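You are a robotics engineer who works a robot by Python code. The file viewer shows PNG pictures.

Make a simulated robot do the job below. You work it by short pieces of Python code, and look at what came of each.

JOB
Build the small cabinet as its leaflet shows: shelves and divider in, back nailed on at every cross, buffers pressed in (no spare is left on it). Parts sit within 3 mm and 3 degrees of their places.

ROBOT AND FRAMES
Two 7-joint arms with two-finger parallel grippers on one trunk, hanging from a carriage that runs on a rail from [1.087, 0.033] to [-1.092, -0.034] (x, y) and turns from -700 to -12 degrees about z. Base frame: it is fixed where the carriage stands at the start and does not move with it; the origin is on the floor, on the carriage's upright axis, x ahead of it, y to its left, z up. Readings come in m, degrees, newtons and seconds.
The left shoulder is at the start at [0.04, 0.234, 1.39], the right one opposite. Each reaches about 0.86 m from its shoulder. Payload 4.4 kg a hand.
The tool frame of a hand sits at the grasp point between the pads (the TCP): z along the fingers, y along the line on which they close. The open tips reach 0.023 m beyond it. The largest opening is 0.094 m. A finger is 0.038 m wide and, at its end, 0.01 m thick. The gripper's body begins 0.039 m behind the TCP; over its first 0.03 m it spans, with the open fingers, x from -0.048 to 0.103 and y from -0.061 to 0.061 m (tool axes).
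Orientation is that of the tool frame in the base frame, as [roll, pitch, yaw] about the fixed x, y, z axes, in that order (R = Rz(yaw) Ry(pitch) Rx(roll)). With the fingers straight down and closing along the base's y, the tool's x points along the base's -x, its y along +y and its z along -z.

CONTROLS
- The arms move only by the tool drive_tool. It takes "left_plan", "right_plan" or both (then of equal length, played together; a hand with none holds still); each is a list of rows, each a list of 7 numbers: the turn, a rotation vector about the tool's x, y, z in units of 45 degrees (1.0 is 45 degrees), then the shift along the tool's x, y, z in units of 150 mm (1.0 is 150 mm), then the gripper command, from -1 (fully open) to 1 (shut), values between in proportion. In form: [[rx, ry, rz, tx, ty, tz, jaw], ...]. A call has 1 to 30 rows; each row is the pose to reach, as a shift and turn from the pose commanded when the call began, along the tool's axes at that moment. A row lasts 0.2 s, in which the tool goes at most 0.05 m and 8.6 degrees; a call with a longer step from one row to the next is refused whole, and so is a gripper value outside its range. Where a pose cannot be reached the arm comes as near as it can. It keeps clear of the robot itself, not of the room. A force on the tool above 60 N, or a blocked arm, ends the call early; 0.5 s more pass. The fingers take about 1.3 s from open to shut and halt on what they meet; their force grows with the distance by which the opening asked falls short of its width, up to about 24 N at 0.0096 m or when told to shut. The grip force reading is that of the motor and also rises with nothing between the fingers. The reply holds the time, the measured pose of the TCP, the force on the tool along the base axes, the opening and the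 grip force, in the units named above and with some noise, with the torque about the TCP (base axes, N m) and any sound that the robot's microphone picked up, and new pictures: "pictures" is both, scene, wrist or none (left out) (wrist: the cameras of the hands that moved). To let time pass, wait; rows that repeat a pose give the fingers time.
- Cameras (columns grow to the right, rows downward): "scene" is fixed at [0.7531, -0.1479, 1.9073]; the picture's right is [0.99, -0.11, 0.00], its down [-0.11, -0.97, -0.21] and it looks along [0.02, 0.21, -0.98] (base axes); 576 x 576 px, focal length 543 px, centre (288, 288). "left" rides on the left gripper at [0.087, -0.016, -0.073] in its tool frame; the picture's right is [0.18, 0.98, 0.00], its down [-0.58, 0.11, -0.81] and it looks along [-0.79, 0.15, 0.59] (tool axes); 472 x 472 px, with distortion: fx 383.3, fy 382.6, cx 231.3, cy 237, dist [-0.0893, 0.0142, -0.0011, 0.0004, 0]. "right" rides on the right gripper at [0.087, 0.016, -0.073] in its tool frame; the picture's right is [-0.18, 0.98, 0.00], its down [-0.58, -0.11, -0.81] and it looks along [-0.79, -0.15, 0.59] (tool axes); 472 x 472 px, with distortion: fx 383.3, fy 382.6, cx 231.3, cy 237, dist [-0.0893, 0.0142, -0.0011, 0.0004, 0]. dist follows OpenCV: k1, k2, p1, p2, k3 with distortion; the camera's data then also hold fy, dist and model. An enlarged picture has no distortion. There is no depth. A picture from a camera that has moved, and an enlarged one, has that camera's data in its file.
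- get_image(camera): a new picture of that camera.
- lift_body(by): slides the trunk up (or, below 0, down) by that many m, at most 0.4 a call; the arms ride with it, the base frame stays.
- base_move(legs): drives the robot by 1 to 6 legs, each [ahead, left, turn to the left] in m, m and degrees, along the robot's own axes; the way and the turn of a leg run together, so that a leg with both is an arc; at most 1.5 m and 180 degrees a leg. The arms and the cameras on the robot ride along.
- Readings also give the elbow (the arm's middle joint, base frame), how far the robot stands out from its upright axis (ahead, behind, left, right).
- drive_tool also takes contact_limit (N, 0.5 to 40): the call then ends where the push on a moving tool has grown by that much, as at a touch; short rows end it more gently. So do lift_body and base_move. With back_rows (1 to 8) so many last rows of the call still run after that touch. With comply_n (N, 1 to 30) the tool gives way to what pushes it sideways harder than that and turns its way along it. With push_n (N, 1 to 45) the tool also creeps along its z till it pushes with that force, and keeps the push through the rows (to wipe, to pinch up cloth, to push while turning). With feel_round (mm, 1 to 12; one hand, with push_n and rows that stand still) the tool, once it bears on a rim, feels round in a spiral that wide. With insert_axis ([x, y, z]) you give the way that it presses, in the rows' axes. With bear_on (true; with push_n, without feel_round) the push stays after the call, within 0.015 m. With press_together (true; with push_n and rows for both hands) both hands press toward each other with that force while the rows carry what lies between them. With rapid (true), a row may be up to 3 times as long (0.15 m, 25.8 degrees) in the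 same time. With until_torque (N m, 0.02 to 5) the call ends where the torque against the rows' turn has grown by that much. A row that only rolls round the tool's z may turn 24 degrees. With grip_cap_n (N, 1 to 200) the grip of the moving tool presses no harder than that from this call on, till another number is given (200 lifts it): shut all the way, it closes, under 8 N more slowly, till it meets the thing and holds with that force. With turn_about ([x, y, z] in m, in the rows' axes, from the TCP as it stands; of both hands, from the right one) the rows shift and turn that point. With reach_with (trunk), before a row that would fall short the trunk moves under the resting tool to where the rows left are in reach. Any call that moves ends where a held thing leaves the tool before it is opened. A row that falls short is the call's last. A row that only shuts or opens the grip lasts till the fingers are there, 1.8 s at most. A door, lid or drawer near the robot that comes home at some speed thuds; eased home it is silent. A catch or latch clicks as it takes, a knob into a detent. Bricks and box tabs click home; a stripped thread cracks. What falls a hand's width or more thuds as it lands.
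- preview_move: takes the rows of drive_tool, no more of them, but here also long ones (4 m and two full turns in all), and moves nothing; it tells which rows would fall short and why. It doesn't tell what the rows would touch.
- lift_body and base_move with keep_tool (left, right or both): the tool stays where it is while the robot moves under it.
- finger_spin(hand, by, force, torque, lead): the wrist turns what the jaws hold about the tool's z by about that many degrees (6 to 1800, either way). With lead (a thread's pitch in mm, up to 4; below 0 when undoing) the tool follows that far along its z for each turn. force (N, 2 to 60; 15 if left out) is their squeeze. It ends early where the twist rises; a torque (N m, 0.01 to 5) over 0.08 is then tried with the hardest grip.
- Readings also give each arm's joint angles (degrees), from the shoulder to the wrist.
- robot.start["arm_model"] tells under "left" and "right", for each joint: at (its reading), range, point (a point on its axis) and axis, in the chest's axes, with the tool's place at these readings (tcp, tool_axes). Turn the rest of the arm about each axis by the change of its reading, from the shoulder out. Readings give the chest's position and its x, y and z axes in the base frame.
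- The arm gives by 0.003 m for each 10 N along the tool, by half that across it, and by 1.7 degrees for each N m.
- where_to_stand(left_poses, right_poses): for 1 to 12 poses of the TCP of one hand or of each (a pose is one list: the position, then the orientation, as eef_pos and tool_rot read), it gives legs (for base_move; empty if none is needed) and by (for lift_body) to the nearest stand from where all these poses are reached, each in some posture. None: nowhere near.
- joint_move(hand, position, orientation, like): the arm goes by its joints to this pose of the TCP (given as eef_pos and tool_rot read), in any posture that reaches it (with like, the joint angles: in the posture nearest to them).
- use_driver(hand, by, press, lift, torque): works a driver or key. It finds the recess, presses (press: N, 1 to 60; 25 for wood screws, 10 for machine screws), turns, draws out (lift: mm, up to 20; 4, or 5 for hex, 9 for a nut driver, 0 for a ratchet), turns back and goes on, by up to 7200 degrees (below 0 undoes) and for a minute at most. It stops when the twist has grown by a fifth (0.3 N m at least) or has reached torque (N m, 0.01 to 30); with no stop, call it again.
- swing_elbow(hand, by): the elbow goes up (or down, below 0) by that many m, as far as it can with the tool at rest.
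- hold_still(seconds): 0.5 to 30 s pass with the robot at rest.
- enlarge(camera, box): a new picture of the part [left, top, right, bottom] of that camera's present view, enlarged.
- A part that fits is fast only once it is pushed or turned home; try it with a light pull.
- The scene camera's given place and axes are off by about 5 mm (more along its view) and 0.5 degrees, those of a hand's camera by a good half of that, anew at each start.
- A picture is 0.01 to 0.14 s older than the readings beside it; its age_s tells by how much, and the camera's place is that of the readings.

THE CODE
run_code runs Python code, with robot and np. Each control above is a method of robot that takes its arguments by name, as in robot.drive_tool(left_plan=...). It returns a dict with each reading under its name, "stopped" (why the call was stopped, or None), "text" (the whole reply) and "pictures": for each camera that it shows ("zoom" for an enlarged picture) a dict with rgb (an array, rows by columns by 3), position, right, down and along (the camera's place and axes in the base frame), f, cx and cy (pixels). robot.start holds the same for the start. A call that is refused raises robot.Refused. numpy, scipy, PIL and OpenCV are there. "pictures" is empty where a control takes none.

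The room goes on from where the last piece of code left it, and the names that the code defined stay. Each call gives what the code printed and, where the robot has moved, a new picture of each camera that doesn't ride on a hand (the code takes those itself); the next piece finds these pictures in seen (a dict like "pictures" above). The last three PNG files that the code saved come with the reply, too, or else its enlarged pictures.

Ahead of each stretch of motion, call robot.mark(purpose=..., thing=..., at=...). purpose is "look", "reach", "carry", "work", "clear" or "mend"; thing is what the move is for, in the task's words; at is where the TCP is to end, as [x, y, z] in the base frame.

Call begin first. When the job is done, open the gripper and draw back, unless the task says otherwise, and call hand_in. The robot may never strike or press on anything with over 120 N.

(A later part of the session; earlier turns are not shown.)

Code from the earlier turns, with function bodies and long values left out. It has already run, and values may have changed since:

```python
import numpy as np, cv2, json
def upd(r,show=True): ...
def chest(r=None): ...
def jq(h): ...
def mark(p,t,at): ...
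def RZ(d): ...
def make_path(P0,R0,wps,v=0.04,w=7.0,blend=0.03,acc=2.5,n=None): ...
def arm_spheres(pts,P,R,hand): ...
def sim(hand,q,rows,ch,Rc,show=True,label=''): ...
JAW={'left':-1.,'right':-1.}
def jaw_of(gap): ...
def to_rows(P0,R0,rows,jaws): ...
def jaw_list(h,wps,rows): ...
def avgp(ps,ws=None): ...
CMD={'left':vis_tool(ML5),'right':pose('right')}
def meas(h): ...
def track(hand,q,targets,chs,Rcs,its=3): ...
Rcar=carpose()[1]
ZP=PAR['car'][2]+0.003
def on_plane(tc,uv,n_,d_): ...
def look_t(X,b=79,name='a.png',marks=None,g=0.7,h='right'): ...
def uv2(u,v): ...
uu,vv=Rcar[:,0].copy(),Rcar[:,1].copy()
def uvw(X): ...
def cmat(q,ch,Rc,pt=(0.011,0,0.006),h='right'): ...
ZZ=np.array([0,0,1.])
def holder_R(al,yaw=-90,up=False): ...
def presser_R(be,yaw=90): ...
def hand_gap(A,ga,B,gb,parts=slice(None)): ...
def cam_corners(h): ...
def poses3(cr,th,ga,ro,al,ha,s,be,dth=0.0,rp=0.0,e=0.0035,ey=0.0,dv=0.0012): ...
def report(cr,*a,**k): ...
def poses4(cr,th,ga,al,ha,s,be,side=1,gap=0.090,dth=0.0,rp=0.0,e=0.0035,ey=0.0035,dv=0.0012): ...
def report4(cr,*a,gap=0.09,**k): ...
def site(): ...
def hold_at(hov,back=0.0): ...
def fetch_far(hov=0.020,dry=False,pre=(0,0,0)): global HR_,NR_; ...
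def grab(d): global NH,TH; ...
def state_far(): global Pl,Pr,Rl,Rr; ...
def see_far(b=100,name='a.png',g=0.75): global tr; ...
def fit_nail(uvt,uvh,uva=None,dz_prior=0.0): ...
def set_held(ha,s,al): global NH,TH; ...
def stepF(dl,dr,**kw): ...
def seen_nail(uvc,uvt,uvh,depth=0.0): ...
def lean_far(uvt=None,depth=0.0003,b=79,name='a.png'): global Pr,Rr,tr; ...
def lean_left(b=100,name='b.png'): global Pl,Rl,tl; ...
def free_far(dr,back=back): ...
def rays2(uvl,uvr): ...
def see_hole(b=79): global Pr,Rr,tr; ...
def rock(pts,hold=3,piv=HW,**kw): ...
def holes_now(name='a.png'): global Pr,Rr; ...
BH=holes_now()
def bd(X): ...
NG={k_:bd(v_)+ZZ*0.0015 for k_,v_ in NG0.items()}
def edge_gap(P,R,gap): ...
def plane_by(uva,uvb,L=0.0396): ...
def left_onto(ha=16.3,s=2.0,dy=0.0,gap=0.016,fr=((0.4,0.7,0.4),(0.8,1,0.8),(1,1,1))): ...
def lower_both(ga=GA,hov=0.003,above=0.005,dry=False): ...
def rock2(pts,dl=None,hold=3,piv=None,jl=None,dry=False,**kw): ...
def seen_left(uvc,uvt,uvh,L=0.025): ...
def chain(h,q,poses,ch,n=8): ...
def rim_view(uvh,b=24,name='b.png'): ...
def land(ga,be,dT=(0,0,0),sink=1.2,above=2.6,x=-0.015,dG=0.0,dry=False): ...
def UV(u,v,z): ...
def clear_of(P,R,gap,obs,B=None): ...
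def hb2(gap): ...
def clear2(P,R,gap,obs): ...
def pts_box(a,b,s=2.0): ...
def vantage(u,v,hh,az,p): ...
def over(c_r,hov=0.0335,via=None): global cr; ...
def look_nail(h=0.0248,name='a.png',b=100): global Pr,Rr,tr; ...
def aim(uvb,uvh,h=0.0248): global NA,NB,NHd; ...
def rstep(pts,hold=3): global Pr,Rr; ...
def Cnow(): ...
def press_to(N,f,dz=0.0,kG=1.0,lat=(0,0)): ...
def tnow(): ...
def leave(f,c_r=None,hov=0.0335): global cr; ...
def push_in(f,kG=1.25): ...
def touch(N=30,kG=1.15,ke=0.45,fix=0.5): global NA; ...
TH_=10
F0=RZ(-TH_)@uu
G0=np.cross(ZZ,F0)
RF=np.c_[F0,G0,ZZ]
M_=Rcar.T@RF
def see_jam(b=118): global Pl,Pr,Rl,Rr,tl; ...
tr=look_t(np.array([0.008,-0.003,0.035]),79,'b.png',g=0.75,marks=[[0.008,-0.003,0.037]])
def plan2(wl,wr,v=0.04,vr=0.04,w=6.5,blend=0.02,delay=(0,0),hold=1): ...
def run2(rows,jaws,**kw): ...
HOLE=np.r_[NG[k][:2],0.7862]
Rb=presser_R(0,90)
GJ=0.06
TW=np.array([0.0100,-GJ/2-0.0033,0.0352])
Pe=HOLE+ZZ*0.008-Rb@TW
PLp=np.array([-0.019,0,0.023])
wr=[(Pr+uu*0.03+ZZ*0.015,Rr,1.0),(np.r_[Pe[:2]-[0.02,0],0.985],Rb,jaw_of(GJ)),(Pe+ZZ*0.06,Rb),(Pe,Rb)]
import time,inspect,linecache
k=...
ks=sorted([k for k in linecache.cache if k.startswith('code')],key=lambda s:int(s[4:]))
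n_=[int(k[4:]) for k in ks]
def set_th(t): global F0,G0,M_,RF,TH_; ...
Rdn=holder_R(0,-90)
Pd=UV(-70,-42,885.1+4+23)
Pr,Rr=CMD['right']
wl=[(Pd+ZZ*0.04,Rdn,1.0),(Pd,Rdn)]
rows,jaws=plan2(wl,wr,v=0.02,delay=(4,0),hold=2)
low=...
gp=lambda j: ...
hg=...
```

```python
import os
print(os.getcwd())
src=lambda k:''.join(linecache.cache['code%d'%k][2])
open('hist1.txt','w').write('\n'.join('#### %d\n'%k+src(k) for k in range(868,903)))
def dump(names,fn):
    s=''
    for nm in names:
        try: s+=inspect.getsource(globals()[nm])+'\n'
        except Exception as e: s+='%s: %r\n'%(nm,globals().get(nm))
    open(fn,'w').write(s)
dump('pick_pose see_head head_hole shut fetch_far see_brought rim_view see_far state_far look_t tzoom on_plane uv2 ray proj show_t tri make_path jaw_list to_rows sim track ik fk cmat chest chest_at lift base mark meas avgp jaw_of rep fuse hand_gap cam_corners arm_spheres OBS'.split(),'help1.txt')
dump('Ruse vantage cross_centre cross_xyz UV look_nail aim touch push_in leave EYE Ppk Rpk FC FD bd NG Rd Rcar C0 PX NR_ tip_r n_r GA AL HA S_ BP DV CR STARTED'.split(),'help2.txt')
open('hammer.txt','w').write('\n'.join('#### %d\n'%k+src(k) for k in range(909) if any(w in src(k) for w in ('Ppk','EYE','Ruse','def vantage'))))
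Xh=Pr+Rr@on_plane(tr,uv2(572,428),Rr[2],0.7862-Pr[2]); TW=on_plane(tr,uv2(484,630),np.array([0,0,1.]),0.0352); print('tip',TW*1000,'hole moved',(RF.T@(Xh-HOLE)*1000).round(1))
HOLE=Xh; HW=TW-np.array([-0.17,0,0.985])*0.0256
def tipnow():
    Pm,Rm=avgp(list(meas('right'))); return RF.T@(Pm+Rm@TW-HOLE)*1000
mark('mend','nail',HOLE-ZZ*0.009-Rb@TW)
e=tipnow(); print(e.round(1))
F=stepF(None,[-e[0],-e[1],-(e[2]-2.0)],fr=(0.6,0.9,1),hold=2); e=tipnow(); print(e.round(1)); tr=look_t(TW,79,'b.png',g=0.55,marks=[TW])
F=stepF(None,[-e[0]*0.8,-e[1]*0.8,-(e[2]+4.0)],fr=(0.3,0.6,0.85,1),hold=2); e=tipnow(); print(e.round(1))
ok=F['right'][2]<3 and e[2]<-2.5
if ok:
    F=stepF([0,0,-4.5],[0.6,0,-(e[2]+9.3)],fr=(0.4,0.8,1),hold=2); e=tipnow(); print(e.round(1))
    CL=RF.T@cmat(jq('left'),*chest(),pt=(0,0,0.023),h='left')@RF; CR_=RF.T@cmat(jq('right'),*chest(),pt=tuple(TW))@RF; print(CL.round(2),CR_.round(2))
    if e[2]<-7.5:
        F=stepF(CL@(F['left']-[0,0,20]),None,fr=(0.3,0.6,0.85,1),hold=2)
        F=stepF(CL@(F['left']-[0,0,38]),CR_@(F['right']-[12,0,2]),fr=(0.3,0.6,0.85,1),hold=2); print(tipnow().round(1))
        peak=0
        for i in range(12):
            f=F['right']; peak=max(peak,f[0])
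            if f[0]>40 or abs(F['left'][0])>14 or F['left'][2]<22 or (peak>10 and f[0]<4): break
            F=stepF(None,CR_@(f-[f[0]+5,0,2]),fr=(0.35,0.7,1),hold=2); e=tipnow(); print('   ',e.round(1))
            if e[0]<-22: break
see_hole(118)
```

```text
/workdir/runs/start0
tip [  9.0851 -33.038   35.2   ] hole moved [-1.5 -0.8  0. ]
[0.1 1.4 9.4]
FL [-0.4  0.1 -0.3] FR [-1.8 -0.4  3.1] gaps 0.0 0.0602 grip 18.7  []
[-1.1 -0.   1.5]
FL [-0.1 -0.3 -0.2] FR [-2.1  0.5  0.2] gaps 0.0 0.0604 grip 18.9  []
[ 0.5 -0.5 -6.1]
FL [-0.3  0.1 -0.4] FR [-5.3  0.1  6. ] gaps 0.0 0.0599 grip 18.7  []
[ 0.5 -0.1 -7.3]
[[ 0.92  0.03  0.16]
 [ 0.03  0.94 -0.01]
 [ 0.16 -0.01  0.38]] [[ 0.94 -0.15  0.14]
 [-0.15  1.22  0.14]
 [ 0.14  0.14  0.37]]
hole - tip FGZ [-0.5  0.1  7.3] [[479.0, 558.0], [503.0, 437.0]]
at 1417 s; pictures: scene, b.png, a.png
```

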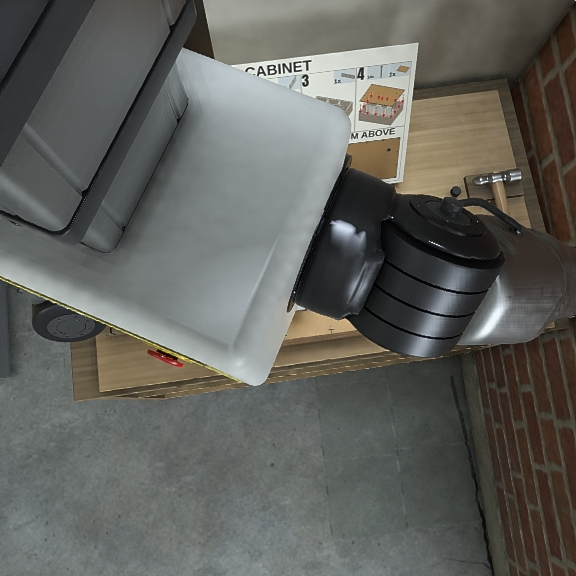

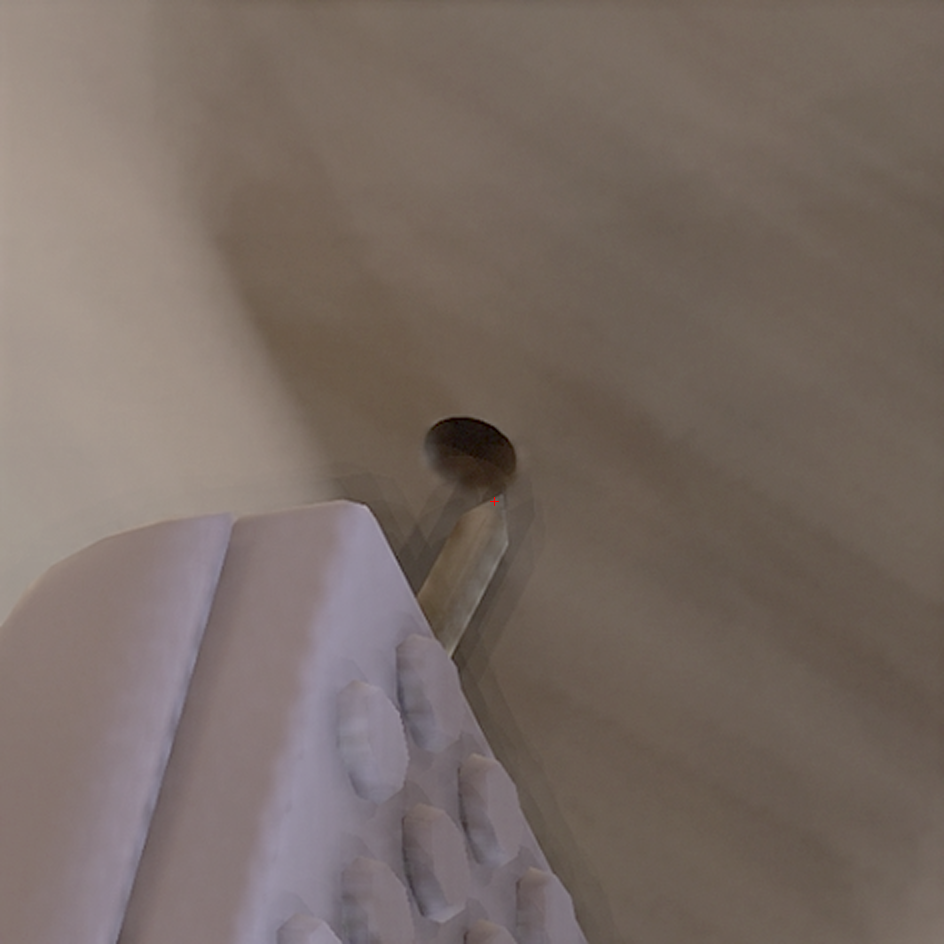

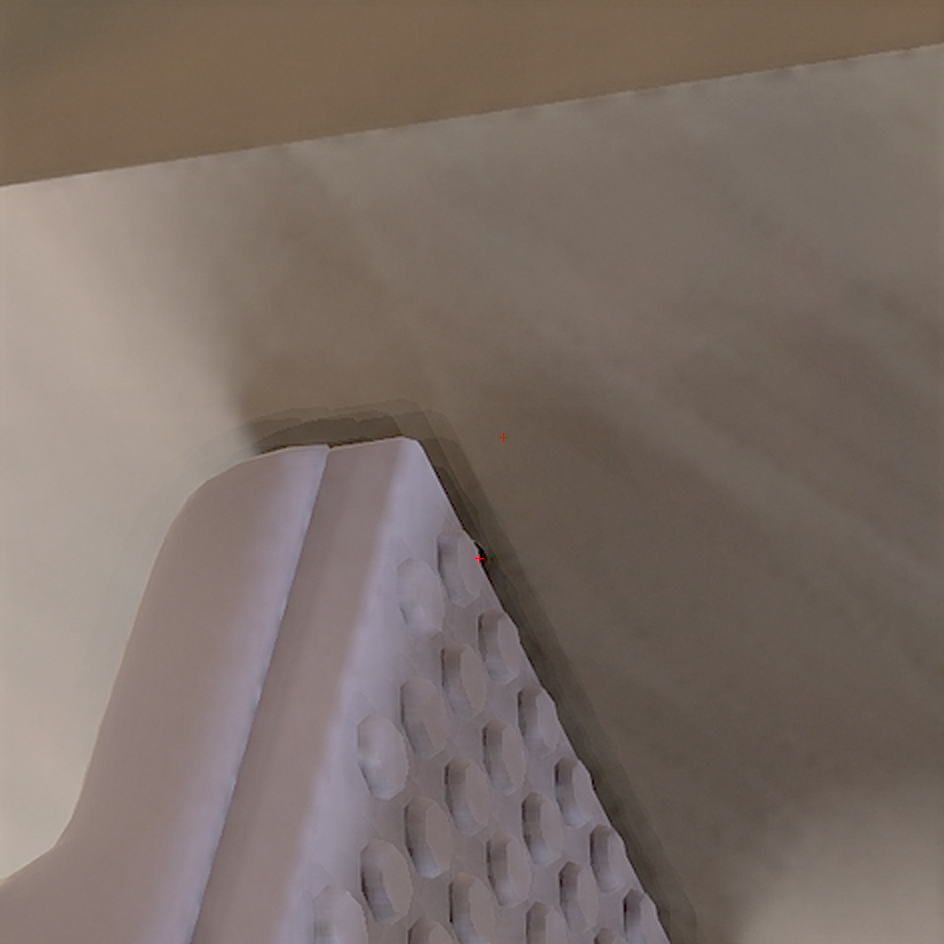

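View /workdir/runs/start0/hist1.txt

```text
     1	#### 868
     2	mark('work','nail',CMD['right'][0]+RF@np.array([-0.002,0,-0.007]))
     3	shut(0,0,0)
     4	F=stepF(None,[(-0.9,-0.4,-2.2),(-1.7,-0.7,-4.7),(-2.1,-0.8,-7.0)],hold=3)
     5	c,T,Hd=state_far(); print((Rr.T@(Hw-Pr)*1000).round(1))
     6	#### 869
     7	j=jaw_of(0.016); mark('clear','nail',CMD['left'][0]+RF@np.array([-0.028,-0.006,0.032]))
     8	r=robot.drive_tool(left_plan=[[0,0,0,0,0,0,j]]*2,pictures='none'); upd(r,False); JAW['left']=j; f=RF.T@np.array(r['right_contact_force']); print(r['left_finger_gap'],f.round(1))
     9	c,T,Hd=state_far(); lean_left(100); t2=look_t(Rl.T@(Pr+Rr@[-0.014,0,0.023]-Pl),30,'a.png',g=0.5,marks=[Rl.T@(Pr+Rr@[-0.019,0,0.023]-Pl)],h='left')
    10	#### 870
    11	dl=[(-3.5,-1,4.5),(-9,-3,10),(-16,-5,18),(-23,-7,26),(-30,-8,33)]
    12	pts=[(-0.1,-0.3,-0.3,0),(-0.3,-0.7,-0.6,-0.5),(-0.5,-1.0,-0.8,-3),(-0.7,-1.2,-1.0,-7),(-0.9,-1.4,-1.1,-11.5),(-1.1,-1.6,-1.2,-15.5),(-1.2,-1.7,-1.2,-18.5)]
    13	rock2(pts,dl,piv=np.array([-0.0117,0,0.023]),dry=True)
    14	F=rock2(pts,dl,jl=jaw_of(0.020),piv=np.array([-0.0117,0,0.023]))
    15	lean_left(100); t2=look_t(Rl.T@(site()+ZZ*0.025-Pl),24,'a.png',g=0.5,marks=[Rl.T@(site()+ZZ*0.0262-Pl)],h='left')
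    16	#### 871
    17	mark('work','nail',CMD['right'][0]+G0*0.003)
    18	F=rock2([(-0.3,1.2,0,0),(-0.6,2.3,0,0),(-0.7,2.7,0,0)]); lean_left(100); t2=look_t(Rl.T@(site()+ZZ*0.025-Pl),24,'a.png',g=0.5,marks=[Rl.T@(site()+ZZ*0.0262-Pl)],h='left')
    19	#### 872
    20	mark('work','nail',CMD['right'][0]+[0,0,-0.008])
    21	F=stepF(None,(0.4,-0.8,-7.0),fr=(0.3,0.65,0.9,1),hold=3); state_far(); lean_left(100); t2=look_t(Rl.T@(site()+ZZ*0.0235-Pl),24,'a.png',g=0.5,marks=[Rl.T@(site()+ZZ*0.0262-Pl)],h='left')
    22	#### 873
    23	F=stepF(None,[(0.1,-0.2,-1.8),(0.3,-0.4,-4.0),(0.5,-0.6,-6.3),(0.6,-0.8,-8.2),(0.6,-0.8,-9.2)],hold=3); state_far(); lean_left(100)
    24	#### 874
    25	F=stepF(None,[(0.1,-0.1,-1.2),(0.2,-0.2,-2.6),(0.3,-0.3,-3.8)],hold=3); state_far(); lean_left(100)
    26	#### 875
    27	F=unload({h:M_@F[h] for h in F},14); STARTED.append(cr); lean_left(100)
    28	idx=[k_ for k_ in ks if re.search(r'Ruse|Rpk|EYE',''.join(linecache.cache['code%d'%k_][2]))]; print(idx)
    29	for k_ in idx[:-1]: print('#',k_); print(''.join(linecache.cache['code%d'%k_][2])[:2600])
    30	#### 876
    31	print(time.gmtime()[3:6])
    32	for k_ in ks:
    33	    s_=''.join(linecache.cache['code%d'%k_][2])
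    34	    if re.search(r'\btau\b|rapid',s_): print('#',k_,s_[:600])
    35	print(robot.start['arm_model']['right']['range'])
    36	z=robot.enlarge(camera='scene',box=[455,160,545,250])['pictures']['zoom']; Image.fromarray(z['rgb']).resize((944,944),Image.BICUBIC).save('a.png')
    37	s0=robot.start['pictures']['scene']; Image.fromarray(s0['rgb']).resize((1152,1152),Image.LANCZOS).save('b.png')
    38	z2=robot.enlarge(camera='scene',box=[470,235,560,325])['pictures']['zoom']; Image.fromarray(z2['rgb']).resize((944,944),Image.BICUBIC).save('c.png')
    39	print(inspect.getsource(cmat)); print(inspect.getsource(ik))
    40	#### 877
    41	SH=[(0.1725,0.1225),(0.1725,0.042),(0.1725,-0.042),(0.09,-0.1225),(0.0,-0.1225),(-0.09,-0.1225),(-0.1725,-0.042)]
    42	Rfl=presser_R(0,90-TH_); PX=np.array([0.012,0,0.023])
    43	for h in CMD: CMD[h]=avgp(list(meas(h)))
    44	q=jq('right'); P0,R0=CMD['right']; ch=chest()
    45	for c_r in SH:
    46	    P1=cross_xyz(*c_r)+ZZ*0.034-Rfl@PX; rows=[(P0+(P1-P0)*t,slerp(R0,Rfl,t)) for t in np.linspace(0,1,9)[1:]]
    47	    q=sim('right',q,rows,*ch,label=str(c_r)); print('    C z-col',(RF.T@cmat(q,*ch,pt=PX)@RF).round(2)[:,2],np.diag(RF.T@cmat(q,*ch,pt=PX)@RF).round(2)); P0,R0=P1,Rfl
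    48	def vantage(u,v,hh,az,p):
    49	    R=holder_R(p,-90+az); cam=UV(u,v,885+hh); return cam-R@np.array([0.087,-0.016,-0.073]),R
    50	for a in ((-430,0,140,0,39),(-420,100,140,-15,39),(-400,-100,140,15,39),(-400,170,120,-25,42)):
    51	    Pv,Rv=vantage(*a); print(a,uvw(Pv)); chain('left',jq('left'),[CMD['left'],(Pv,Rv)],ch)
    52	#### 878
    53	def over(c_r,hov=0.0335,via=None):
    54	    global cr
    55	    cr=c_r; P0,R0=CMD['right']; P1=cross_xyz(*cr)+ZZ*hov-Rfl@PX; d=P1-P0; zc=ZP+0.023+0.042
    56	    wp=[(np.r_[P0[:2]+d[:2]*0.1,zc],slerp(R0,Rfl,0.3)),(np.r_[P0[:2]+d[:2]*0.85,zc],Rfl),(P1,Rfl)]
    57	    rows=make_path(P0,R0,wp,0.035,6,0.012); rows+=[rows[-1]]*2
    58	    mark('reach','nail',P1); r=robot.drive_tool(right_plan=to_rows(P0,R0,rows,[1.0]*len(rows)),pictures='none'); upd(r,False); CMD['right']=rows[-1][:2]
    59	    print(len(rows),r['stopped'],r['right_mean force'],'err',(err()*1000).round(1)); look_nail()
    60	def look_nail(h=0.0248,name='a.png',b=100):
    61	    global Pr,Rr,tr
    62	    Pr,Rr=avgp(list(meas('right'))); c=cross_xyz(*cr); mk=[Rr.T@(x-Pr) for x in (c,c+ZZ*h)]; tr=look_t(Rr.T@(c+ZZ*0.014-Pr),b,name,g=0.75,marks=mk); print('marks',(proj(tr,mk)*2+.5).round(0).tolist(),'head in tool',(mk[1]*1000).round(1))
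    63	over(SH[0])
    64	#### 879
    65	def aim(uvb,uvh,h=0.0248):
    66	    global NB,NHd,NA
    67	    NB=Pr+Rr@on_plane(tr,uv2(*uvb),Rr[2],ZP-Pr[2]); NHd=Pr+Rr@on_plane(tr,uv2(*uvh),Rr[2],ZP+h-Pr[2]); NA=(NHd-NB)/np.linalg.norm(NHd-NB); e=RF.T@NA
    68	    print('head in tool',(Rr.T@(NHd-Pr)*1000).round(1),'lean F,G',np.degrees(np.arctan2(e[:2],e[2])).round(1),'base - cross model',(RF.T@(NB-cross_xyz(*cr))*1000).round(1))
    69	def rstep(pts,hold=3):
    70	    """right hand alone: rows in FGZ mm; returns the mean force in FGZ and the fingertip's place against the head as first seen"""
    71	    global Pr,Rr
    72	    P,R=CMD['right']; pts=[RF@np.array(p_,float)*0.001 for p_ in pts]; pts+=[pts[-1]]*hold
    73	    r=robot.drive_tool(right_plan=[[0,0,0,*(R.T@x/0.15),1] for x in pts],pictures='none'); upd(r,False); CMD['right']=(P+pts[-1],R)
    74	    Pr,Rr=avgp(list(meas('right'))); f=RF.T@np.array(r.get('right_mean force',r['right_contact_force'])); e=RF.T@(Pr+Rr@PX-NHd)*1000
    75	    print('F',f.round(1),'fingertip - head',e.round(1),r['stopped'] or '',[l for l in r['text'].split('\n') if l.startswith('heard')] or ''); return f,e
    76	def Cnow(): return RF.T@cmat(jq('right'),*chest(),pt=PX)@RF
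    77	def touch(N=24):
    78	    e=RF.T@(Pr+Rr@PX-NHd)*1000; d=np.array([-e[0],-e[1],1.3-e[2]]); mark('work','nail',CMD['right'][0]-ZZ*0.015)
    79	    f,e=rstep([d*[0.8,0.8,0.4],d*[1,1,0.85],d],hold=2)
    80	    C=Cnow(); a=RF.T@NA; l=np.array([0,-e[1] if abs(e[1])>0.7 else 0,0]); d=-C@(a*N)-[0,0,e[2]]
    81	    f,e2=rstep([l,l+[0,0,-e[2]],l+d*[0.25,0.25,0]+[0,0,-e[2]+(d[2]+e[2])*0.3],l+d*[0.65,0.65,0]+[0,0,-e[2]+(d[2]+e[2])*0.68],l+d]); return f,e2
    82	aim((459,282),(473,662))
    83	f,e=touch(); look_nail()
    84	#### 880
    85	def press_to(N,f,dz=0.0,kG=1.0,lat=(0,0)):
    86	    C=Cnow(); a=RF.T@NA; df=np.array([a[0]*N-f[0],a[1]*N-f[1],N-f[2]]); df[:2]=np.clip(df[:2],-2.5,2.5); d=-C@df; d[1]+=-(kG-1)*C[1,2]*df[2]; d+=[lat[0],lat[1],-dz]
    87	    n=max(2,int(abs(d[2])/2.3)+1); print('step',d.round(1)); return rstep([d*t for t in np.linspace(0,1,n+1)[1:]])
    88	NA=RF@np.array([0.02,0.03,1.0])
    89	f,e=press_to(35,f,0.7,1.2,(0,-0.5)); look_nail()
    90	if abs(f[0])<3 and abs(f[1])<3: f,e=press_to(47,f,0.8,1.2); look_nail(name='b.png')
    91	#### 881
    92	f,e=rstep([(0.1,-0.3,-1.2),(0.2,-0.5,-2.4),(0.2,-0.5,-3.2)]); look_nail()
    93	#### 882
    94	f,e=rstep([(-0.1,0,-1.2),(-0.2,0,-2.5),(-0.3,0,-3.8),(-0.3,0,-5.0)]); look_nail()
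    95	#### 883
    96	f,e=rstep([(0,-0.1,-1.2),(0.1,-0.2,-2.5),(0.1,-0.3,-3.8),(0.1,-0.4,-4.8)]); look_nail()
    97	Pl,Rl=avgp(list(meas('left'))); c=cross_xyz(*cr); tl=look_t(Rl.T@(c+ZZ*0.03-Pl),130,'b.png',g=0.7,marks=[Rl.T@(x-Pl) for x in (c,c+ZZ*0.01)],h='left')
    98	#### 884
    99	def tnow():
   100	    r=robot.get_image(camera='left'); return r.get('time_s'),r
   101	print([k_ for k_ in tnow()[1]])
   102	try: robot.drive_tool(right_plan=[[0,0,3.0,0,0,0,1]],rapid=True,pictures='none')
   103	except robot.Refused as ex: print('refused:',ex)
   104	def leave(f,c_r=None,hov=0.0335):
   105	    """take the load off without dragging the head, then lift and flow on to the next nail"""
   106	    global cr
   107	    C=Cnow(); d=C@(f-np.array([0,0,10.])); mark('clear','nail',CMD['right'][0]+ZZ*0.04)
   108	    f,e=rstep([d*0.3,d*0.65,d*0.92,d],hold=1); d=C@f; P0,R0=CMD['right']
   109	    rows=[(P0+RF@x*0.001,R0,0) for x in (d*0.6,d+[0,0,1.0],d+[0,0,6])]; P1=rows[-1][0]; zc=ZP+0.023+0.040
   110	    if c_r is not None:
   111	        cr=c_r; P2=cross_xyz(*cr)+ZZ*hov-Rfl@PX; dd=P2-P1
   112	        rows+=make_path(P1,R0,[(np.r_[P1[:2]+dd[:2]*0.15,zc],R0),(np.r_[P1[:2]+dd[:2]*0.8,zc],Rfl),(P2,Rfl)],0.03,6,0.012); rows+=[rows[-1]]; mark('reach','nail',P2)
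   113	    else: rows+=[(np.r_[P1[:2],zc],R0,0)]
   114	    t0=ST['last']['time_s']; r=robot.drive_tool(right_plan=to_rows(P0,R0,rows,[1.0]*len(rows)),pictures='none'); upd(r,False); CMD['right']=rows[-1][:2]
   115	    st=[round(float(np.linalg.norm(a[0]-b[0]))*1000,1) for a,b in zip(rows[-5:],rows[-4:])]
	< truncated lines 116-122 >
   123	    C=Cnow(); a=RF.T@NA; l=np.array([0,-e[1] if abs(e[1])>0.7 else 0,0]); d=-C@(a*N); d[1]-=(kG-1)*C[1,2]*N; z0=np.array([0,0,-e[2]])
   124	    return rstep(([l+z0*0.2] if l[1] else [])+[l+z0]+[l+z0+d*t for t in (0.22,0.48,0.76,1)],hold=2)
   125	def push_in(f,kG=1.25):
   126	    if abs(f[0])>3 or abs(f[1])>3 or f[2]<20: print('check'); return f,None
   127	    f,e=press_to(46,f,0.7,kG)
   128	    for i in range(3):
   129	        if e[2]<-9.0 or abs(f[0])>4.5 or abs(f[1])>4.5 or f[2]<30: break
   130	        f,e=press_to(54,f,0.0 if e[2]>-4 else 1.0,kG)
   131	    return f,e
   132	aim((502,304),(484.5,708))
   133	f,e=touch(); look_nail(); f,e=push_in(f); look_nail(name='b.png')
   134	#### 886
   135	leave(f,SH[2],0.0355); print((err()*1000).round(1))
   136	#### 887
   137	def touch(N=30,kG=1.15,ke=0.75):
   138	    e=RF.T@(Pr+Rr@PX-NHd)*1000; E=RF.T@CMD['right'][1]@err()*1000; d=np.array([-e[0]+ke*E[0],-e[1]+ke*E[1],1.5-e[2]+0.5*E[2]]); mark('work','nail',CMD['right'][0]-ZZ*0.02)
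   139	    f,e=rstep([d*[0.8,0.8,0.4],d*[1,1,0.85],d],hold=2)
   140	    if abs(e[1])>1.3: f,e=rstep([(0,-e[1]*0.6,0)],hold=2)
   141	    C=Cnow(); a=RF.T@NA; l=np.array([0,-e[1]*0.4,0]); d=-C@(a*N); d[1]-=(kG-1)*C[1,2]*N; z0=np.array([0,0,-e[2]])
   142	    return rstep([l+z0]+[l+z0+d*t for t in (0.22,0.48,0.76,1)],hold=2)
   143	aim((535,300),(529,665)); NA[:]=RF@np.array([0.01,(RF.T@NA)[1],1.0])
   144	f,e=touch(); look_nail()
   145	if abs(e[1])<1.6: f,e=push_in(f,1.15); look_nail(name='b.png')
   146	#### 888
   147	leave(f,SH[3],0.0355); print((err()*1000).round(1))
   148	#### 889
   149	def touch(N=30,kG=1.15,ke=0.45,fix=0.5):
   150	    global NA
   151	    e=RF.T@(Pr+Rr@PX-NHd)*1000; E=RF.T@CMD['right'][1]@err()*1000; d=np.array([-e[0]+ke*E[0],-e[1]+ke*E[1],1.5-e[2]+0.5*E[2]]); mark('work','nail',CMD['right'][0]-ZZ*0.02)
   152	    f,e=rstep([d*[0.8,0.8,0.4],d*[1,1,0.85],d],hold=2)
   153	    if abs(e[1])>1.3: f,e=rstep([(0,-e[1]*0.6,0)],hold=2)
   154	    C=Cnow(); a=RF.T@NA; s=-a*[1,1,0]*24.8*fix; a=a*[1-fix,1-fix,1]; NA=RF@a; l=np.array([0,-e[1]*0.4,0]); d=-C@(a*N); d[1]-=(kG-1)*C[1,2]*N; z0=np.array([0,0,-e[2]])
   155	    return rstep([l+z0]+[l+z0+d*t+s*w for t,w in zip((0.22,0.48,0.76,1),(0.3,1,1,1))],hold=2)
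   156	aim((493,272),(521,637))
   157	f,e=touch(); look_nail()
   158	if abs(e[1])<2.2: f,e=push_in(f,1.15); look_nail(name='b.png')
   159	#### 890
   160	NA=RF@np.array([-0.01,0.01,1.0]); f,e=push_in(f,1.15); look_nail(name='b.png')
   161	if e[2]<-6 and f[2]>30: leave(f,SH[4],0.0355); print((err()*1000).round(1))
   162	#### 891
   163	aim((462,320),(471,678))
   164	f,e=touch(fix=0.2); look_nail(name='c.png')
   165	if abs(e[1])<2.0:
   166	    f,e=push_in(f,1.15); look_nail(name='b.png')
   167	    if e is not None and e[2]<-6 and f[2]>30: leave(f,SH[5],0.0355); print((err()*1000).round(1))
   168	#### 892
   169	print('gap to left at the last one',round(hand_gap(CMD['left'],0.02,(cross_xyz(*SH[6])+ZZ*0.02-Rfl@PX,Rfl),0.0),3))
   170	aim((488,265),(510,651))
   171	f,e=touch(fix=0.0); look_nail(name='c.png'); NA=RF@((RF.T@NA)*[0.3,0.3,1])
   172	if abs(e[1])<2.3:
   173	    f,e=push_in(f,1.15); look_nail(name='b.png')
   174	    if e is not None and e[2]<-6 and f[2]>30: leave(f,SH[6],0.0355); print((err()*1000).round(1))
   175	#### 893
   176	aim((504,266),(511,674))
   177	f,e=touch(fix=0.1); look_nail(name='c.png'); NA=RF@((RF.T@NA)*[0.3,0.3,1])
   178	if abs(e[1])<2.3:
   179	    f,e=push_in(f,1.15)
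   180	    if e is not None and e[2]<-6 and f[2]>30: leave(f); look_nail(h=0.014,name='b.png')
   181	Image.fromarray(gam(robot.get_image(camera='right')['pictures']['right']['rgb'],0.8)).resize((944,944),Image.BICUBIC).save('a.png')
   182	#### 894
   183	print(ST['last']['right_finger_gap'],ST['last']['right_grasp_force'],ST['last']['right_wrist_torque'],ST['last']['right_tool_rot'],ST['last']['text'][-120:]); look_nail(h=0.014,b=79)
   184	Image.fromarray(gam(robot.get_image(camera='left')['pictures']['left']['rgb'],0.8)).resize((944,944),Image.BICUBIC).save('b.png')
   185	#### 895
   186	mark('clear','nail',CMD['right'][0]+ZZ*0.02)
   187	d=Cnow()@(f-np.array([0,0,6.])); f,e=rstep([d*0.3,d*0.65,d*0.92,d],hold=2); print(ST['last']['right_wrist_torque'])
   188	f,e=rstep([(0,0,2),(0,0,4)],hold=3); look_nail(h=0.014,b=79)
   189	#### 896
   190	f,e=rstep([(0,0,2),(0,0,4)],hold=3)
   191	if f[2]>-2.5: f,e=rstep([(-2,0,4),(-5,0,9),(-6,0,11)],hold=3)
   192	look_nail(h=0.014,b=100)
   193	#### 897
   194	for k_ in ks:
   195	    if 748<=k_<=785:
   196	        s_=''.join(linecache.cache['code%d'%k_][2]).strip(); print('#',k_,s_[:430].replace('\n',' | '))
   197	#### 898
   198	for k_ in (709,):
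   199	    print(''.join(linecache.cache['code%d'%k_][2]))
   200	for f_ in (pin_it,free_it): print(inspect.getsource(f_))
   201	for h in CMD: CMD[h]=avgp(list(meas(h)))
   202	ch=chest(); TWg=np.array([0.005,-0.003,0.037])
   203	for th in (0,20,47):
   204	    Rr2=presser_R(40,90-th); Rl2=holder_R(50,-90-th); N=UV(-130,-20,885+85); f0=RZ(-th)@uu
   205	    Pr2=N-Rr2@TWg; Pl2=N-Rl2@np.array([-0.007,0,0.016]); A,B,n=poses3((-0.1725,-0.042),th,40,0,42,0.0153,0.002,12,e=0.006,dv=0)
   206	    print('TH',th,'gap',round(hand_gap((Pl2,Rl2),0.016,(Pr2,Rr2),0.0)*1000,1),round(hand_gap(A,0.001,B,0.0,slice(0,2))*1000,1),round(hand_gap(A,0.001,B,0.0,slice(2,None))*1000,1))
   207	    chain('left',jq('left'),[CMD['left'],(Pl2-Rl2[:,2]*0.03,Rl2),(Pl2,Rl2),A],ch); chain('right',jq('right'),[CMD['right'],(Pr2,Rr2),B],ch)
   208	#### 899
   209	TH_=10; F0=RZ(-TH_)@uu; G0=np.cross(ZZ,F0); RF=np.c_[F0,G0,ZZ]; M_=Rcar.T@RF
   210	Rr2=presser_R(40,90-TH_); Rl2=holder_R(50,-90-TH_); N=UV(-125,-20,885+80); Pr2=N-Rr2@TWg; Pl2=N-Rl2@np.array([-0.007,0,0.016])-Rl2[:,2]*0.03+Rl2[:,0]*0.004
   211	Pl,Rl=CMD['left']; Pr,Rr=CMD['right']
   212	wl=[(Pl+ZZ*0.025-vv*0.02-uu*0.01,slerp(Rl,Rl2,0.15),jaw_of(0.028)),(Pl2,Rl2)]; wr=[(Pr+ZZ*0.03+uu*0.01,slerp(Rr,Rr2,0.2),1.0),(Pr2,Rr2)]
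   213	mark('mend','nail',Pr2)
   214	r=move2(wl+[wl[-1]],wr+[wr[-1]],v=0.025,vr=0.02,w=6,blend=0.015,gain=0,delay=(1,0),show=False,pictures='none'); print(r['stopped'],r['left_contact_force'],r['right_contact_force'],[l for l in r['text'].split('\n') if l.startswith('heard')])
   215	Pl,Rl=avgp(list(meas('left'))); Pr,Rr=avgp(list(meas('right')))
   216	mk=[Rl.T@(Pr+Rr@np.array(x)-Pl) for x in ((0.005,0,0.023),(0.005,0,0.037),(-0.019,0,0.023),(0.019,0,0.023))]; tl=look_t(mk[0],118,'a.png',g=0.6,marks=mk,h='left'); print((proj(tl,mk)*2+.5).round(0).tolist())
   217	Image.fromarray(gam(robot.get_image(camera='left')['pictures']['left']['rgb'],0.8)).resize((944,944),Image.BICUBIC).save('b.png')
   218	#### 900
   219	r=ST['last']
   220	for h,(P,R) in (('left',(Pl,Rl)),('right',(Pr,Rr))):
   221	    f=np.array(r[h+'_contact_force']); M=np.array(r[h+'_wrist_torque']); p0=np.cross(f,M)/(f@f)
   222	    print(h,'f tool',(R.T@f).round(1),'line point (tool)',(R.T@p0*1000).round(0),'err tool',(err(h)*1000).round(1),'f FGZ',(RF.T@f).round(1),'err FGZ',(RF.T@CMD[h][1]@err(h)*1000).round(1))
   223	print('gap',hand_gap((Pl,Rl),0.028,(Pr,Rr),0.0,slice(0,2)),hand_gap((Pl,Rl),0.028,(Pr,Rr),0.0))
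   224	print('right fingertip corners in left',[(Rl.T@(Pr+Rr@np.array([x,y,0.023])-Pl)*1000).round(0).tolist() for x in (-0.019,0.019) for y in (-0.01,0.01)])
   225	print(r['left_finger_gap'],r['right_finger_gap'])
   226	#### 901
   227	P,R=CMD['left']; pts=[np.array(x)*0.001 for x in ((0,9,0),(1,18,-1),(4,23,-3),(7,22,-4),(7,14,-4),(7,14,-4),(7,14,-4))]
   228	mark('mend','nail',P+R@pts[-1]); r=robot.drive_tool(left_plan=[[0,0,0,*(x/0.15),JAW['left']] for x in pts],pictures='none'); upd(r,False); CMD['left']=(P+R@pts[-1],R)
   229	print(r['left_mean force'],r['right_contact_force'],r['left_finger_gap'],(err('left')*1000).round(1),(err()*1000).round(1))
   230	def see_jam(b=118):
   231	    global Pl,Rl,Pr,Rr,tl
   232	    Pl,Rl=avgp(list(meas('left'))); Pr,Rr=avgp(list(meas('right')))
   233	    mk=[Rl.T@(Pr+Rr@np.array(x)-Pl) for x in ((0.008,-0.0033,0.023),(0.008,-0.0033,0.037),(-0.019,-0.0033,0.023),(0.019,-0.0033,0.023))]; tl=look_t(mk[0],b,'a.png',g=0.6,marks=mk,h='left'); print((proj(tl,mk)*2+.5).round(0).tolist(),'in left',(np.array(mk[:2])*1000).round(1).tolist())
   234	see_jam()
   235	#### 902
   236	mark('mend','nail',CMD['left'][0]+Rl@np.array([-0.007,-0.012,0.022]))
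   237	r=tmv('left',(-7,-12,20),fr=((0.1,0.6,0.3),(0.6,0.95,0.7),(1,1,1)),hold=2,j=jaw_of(0.024)); see_jam(100)
```

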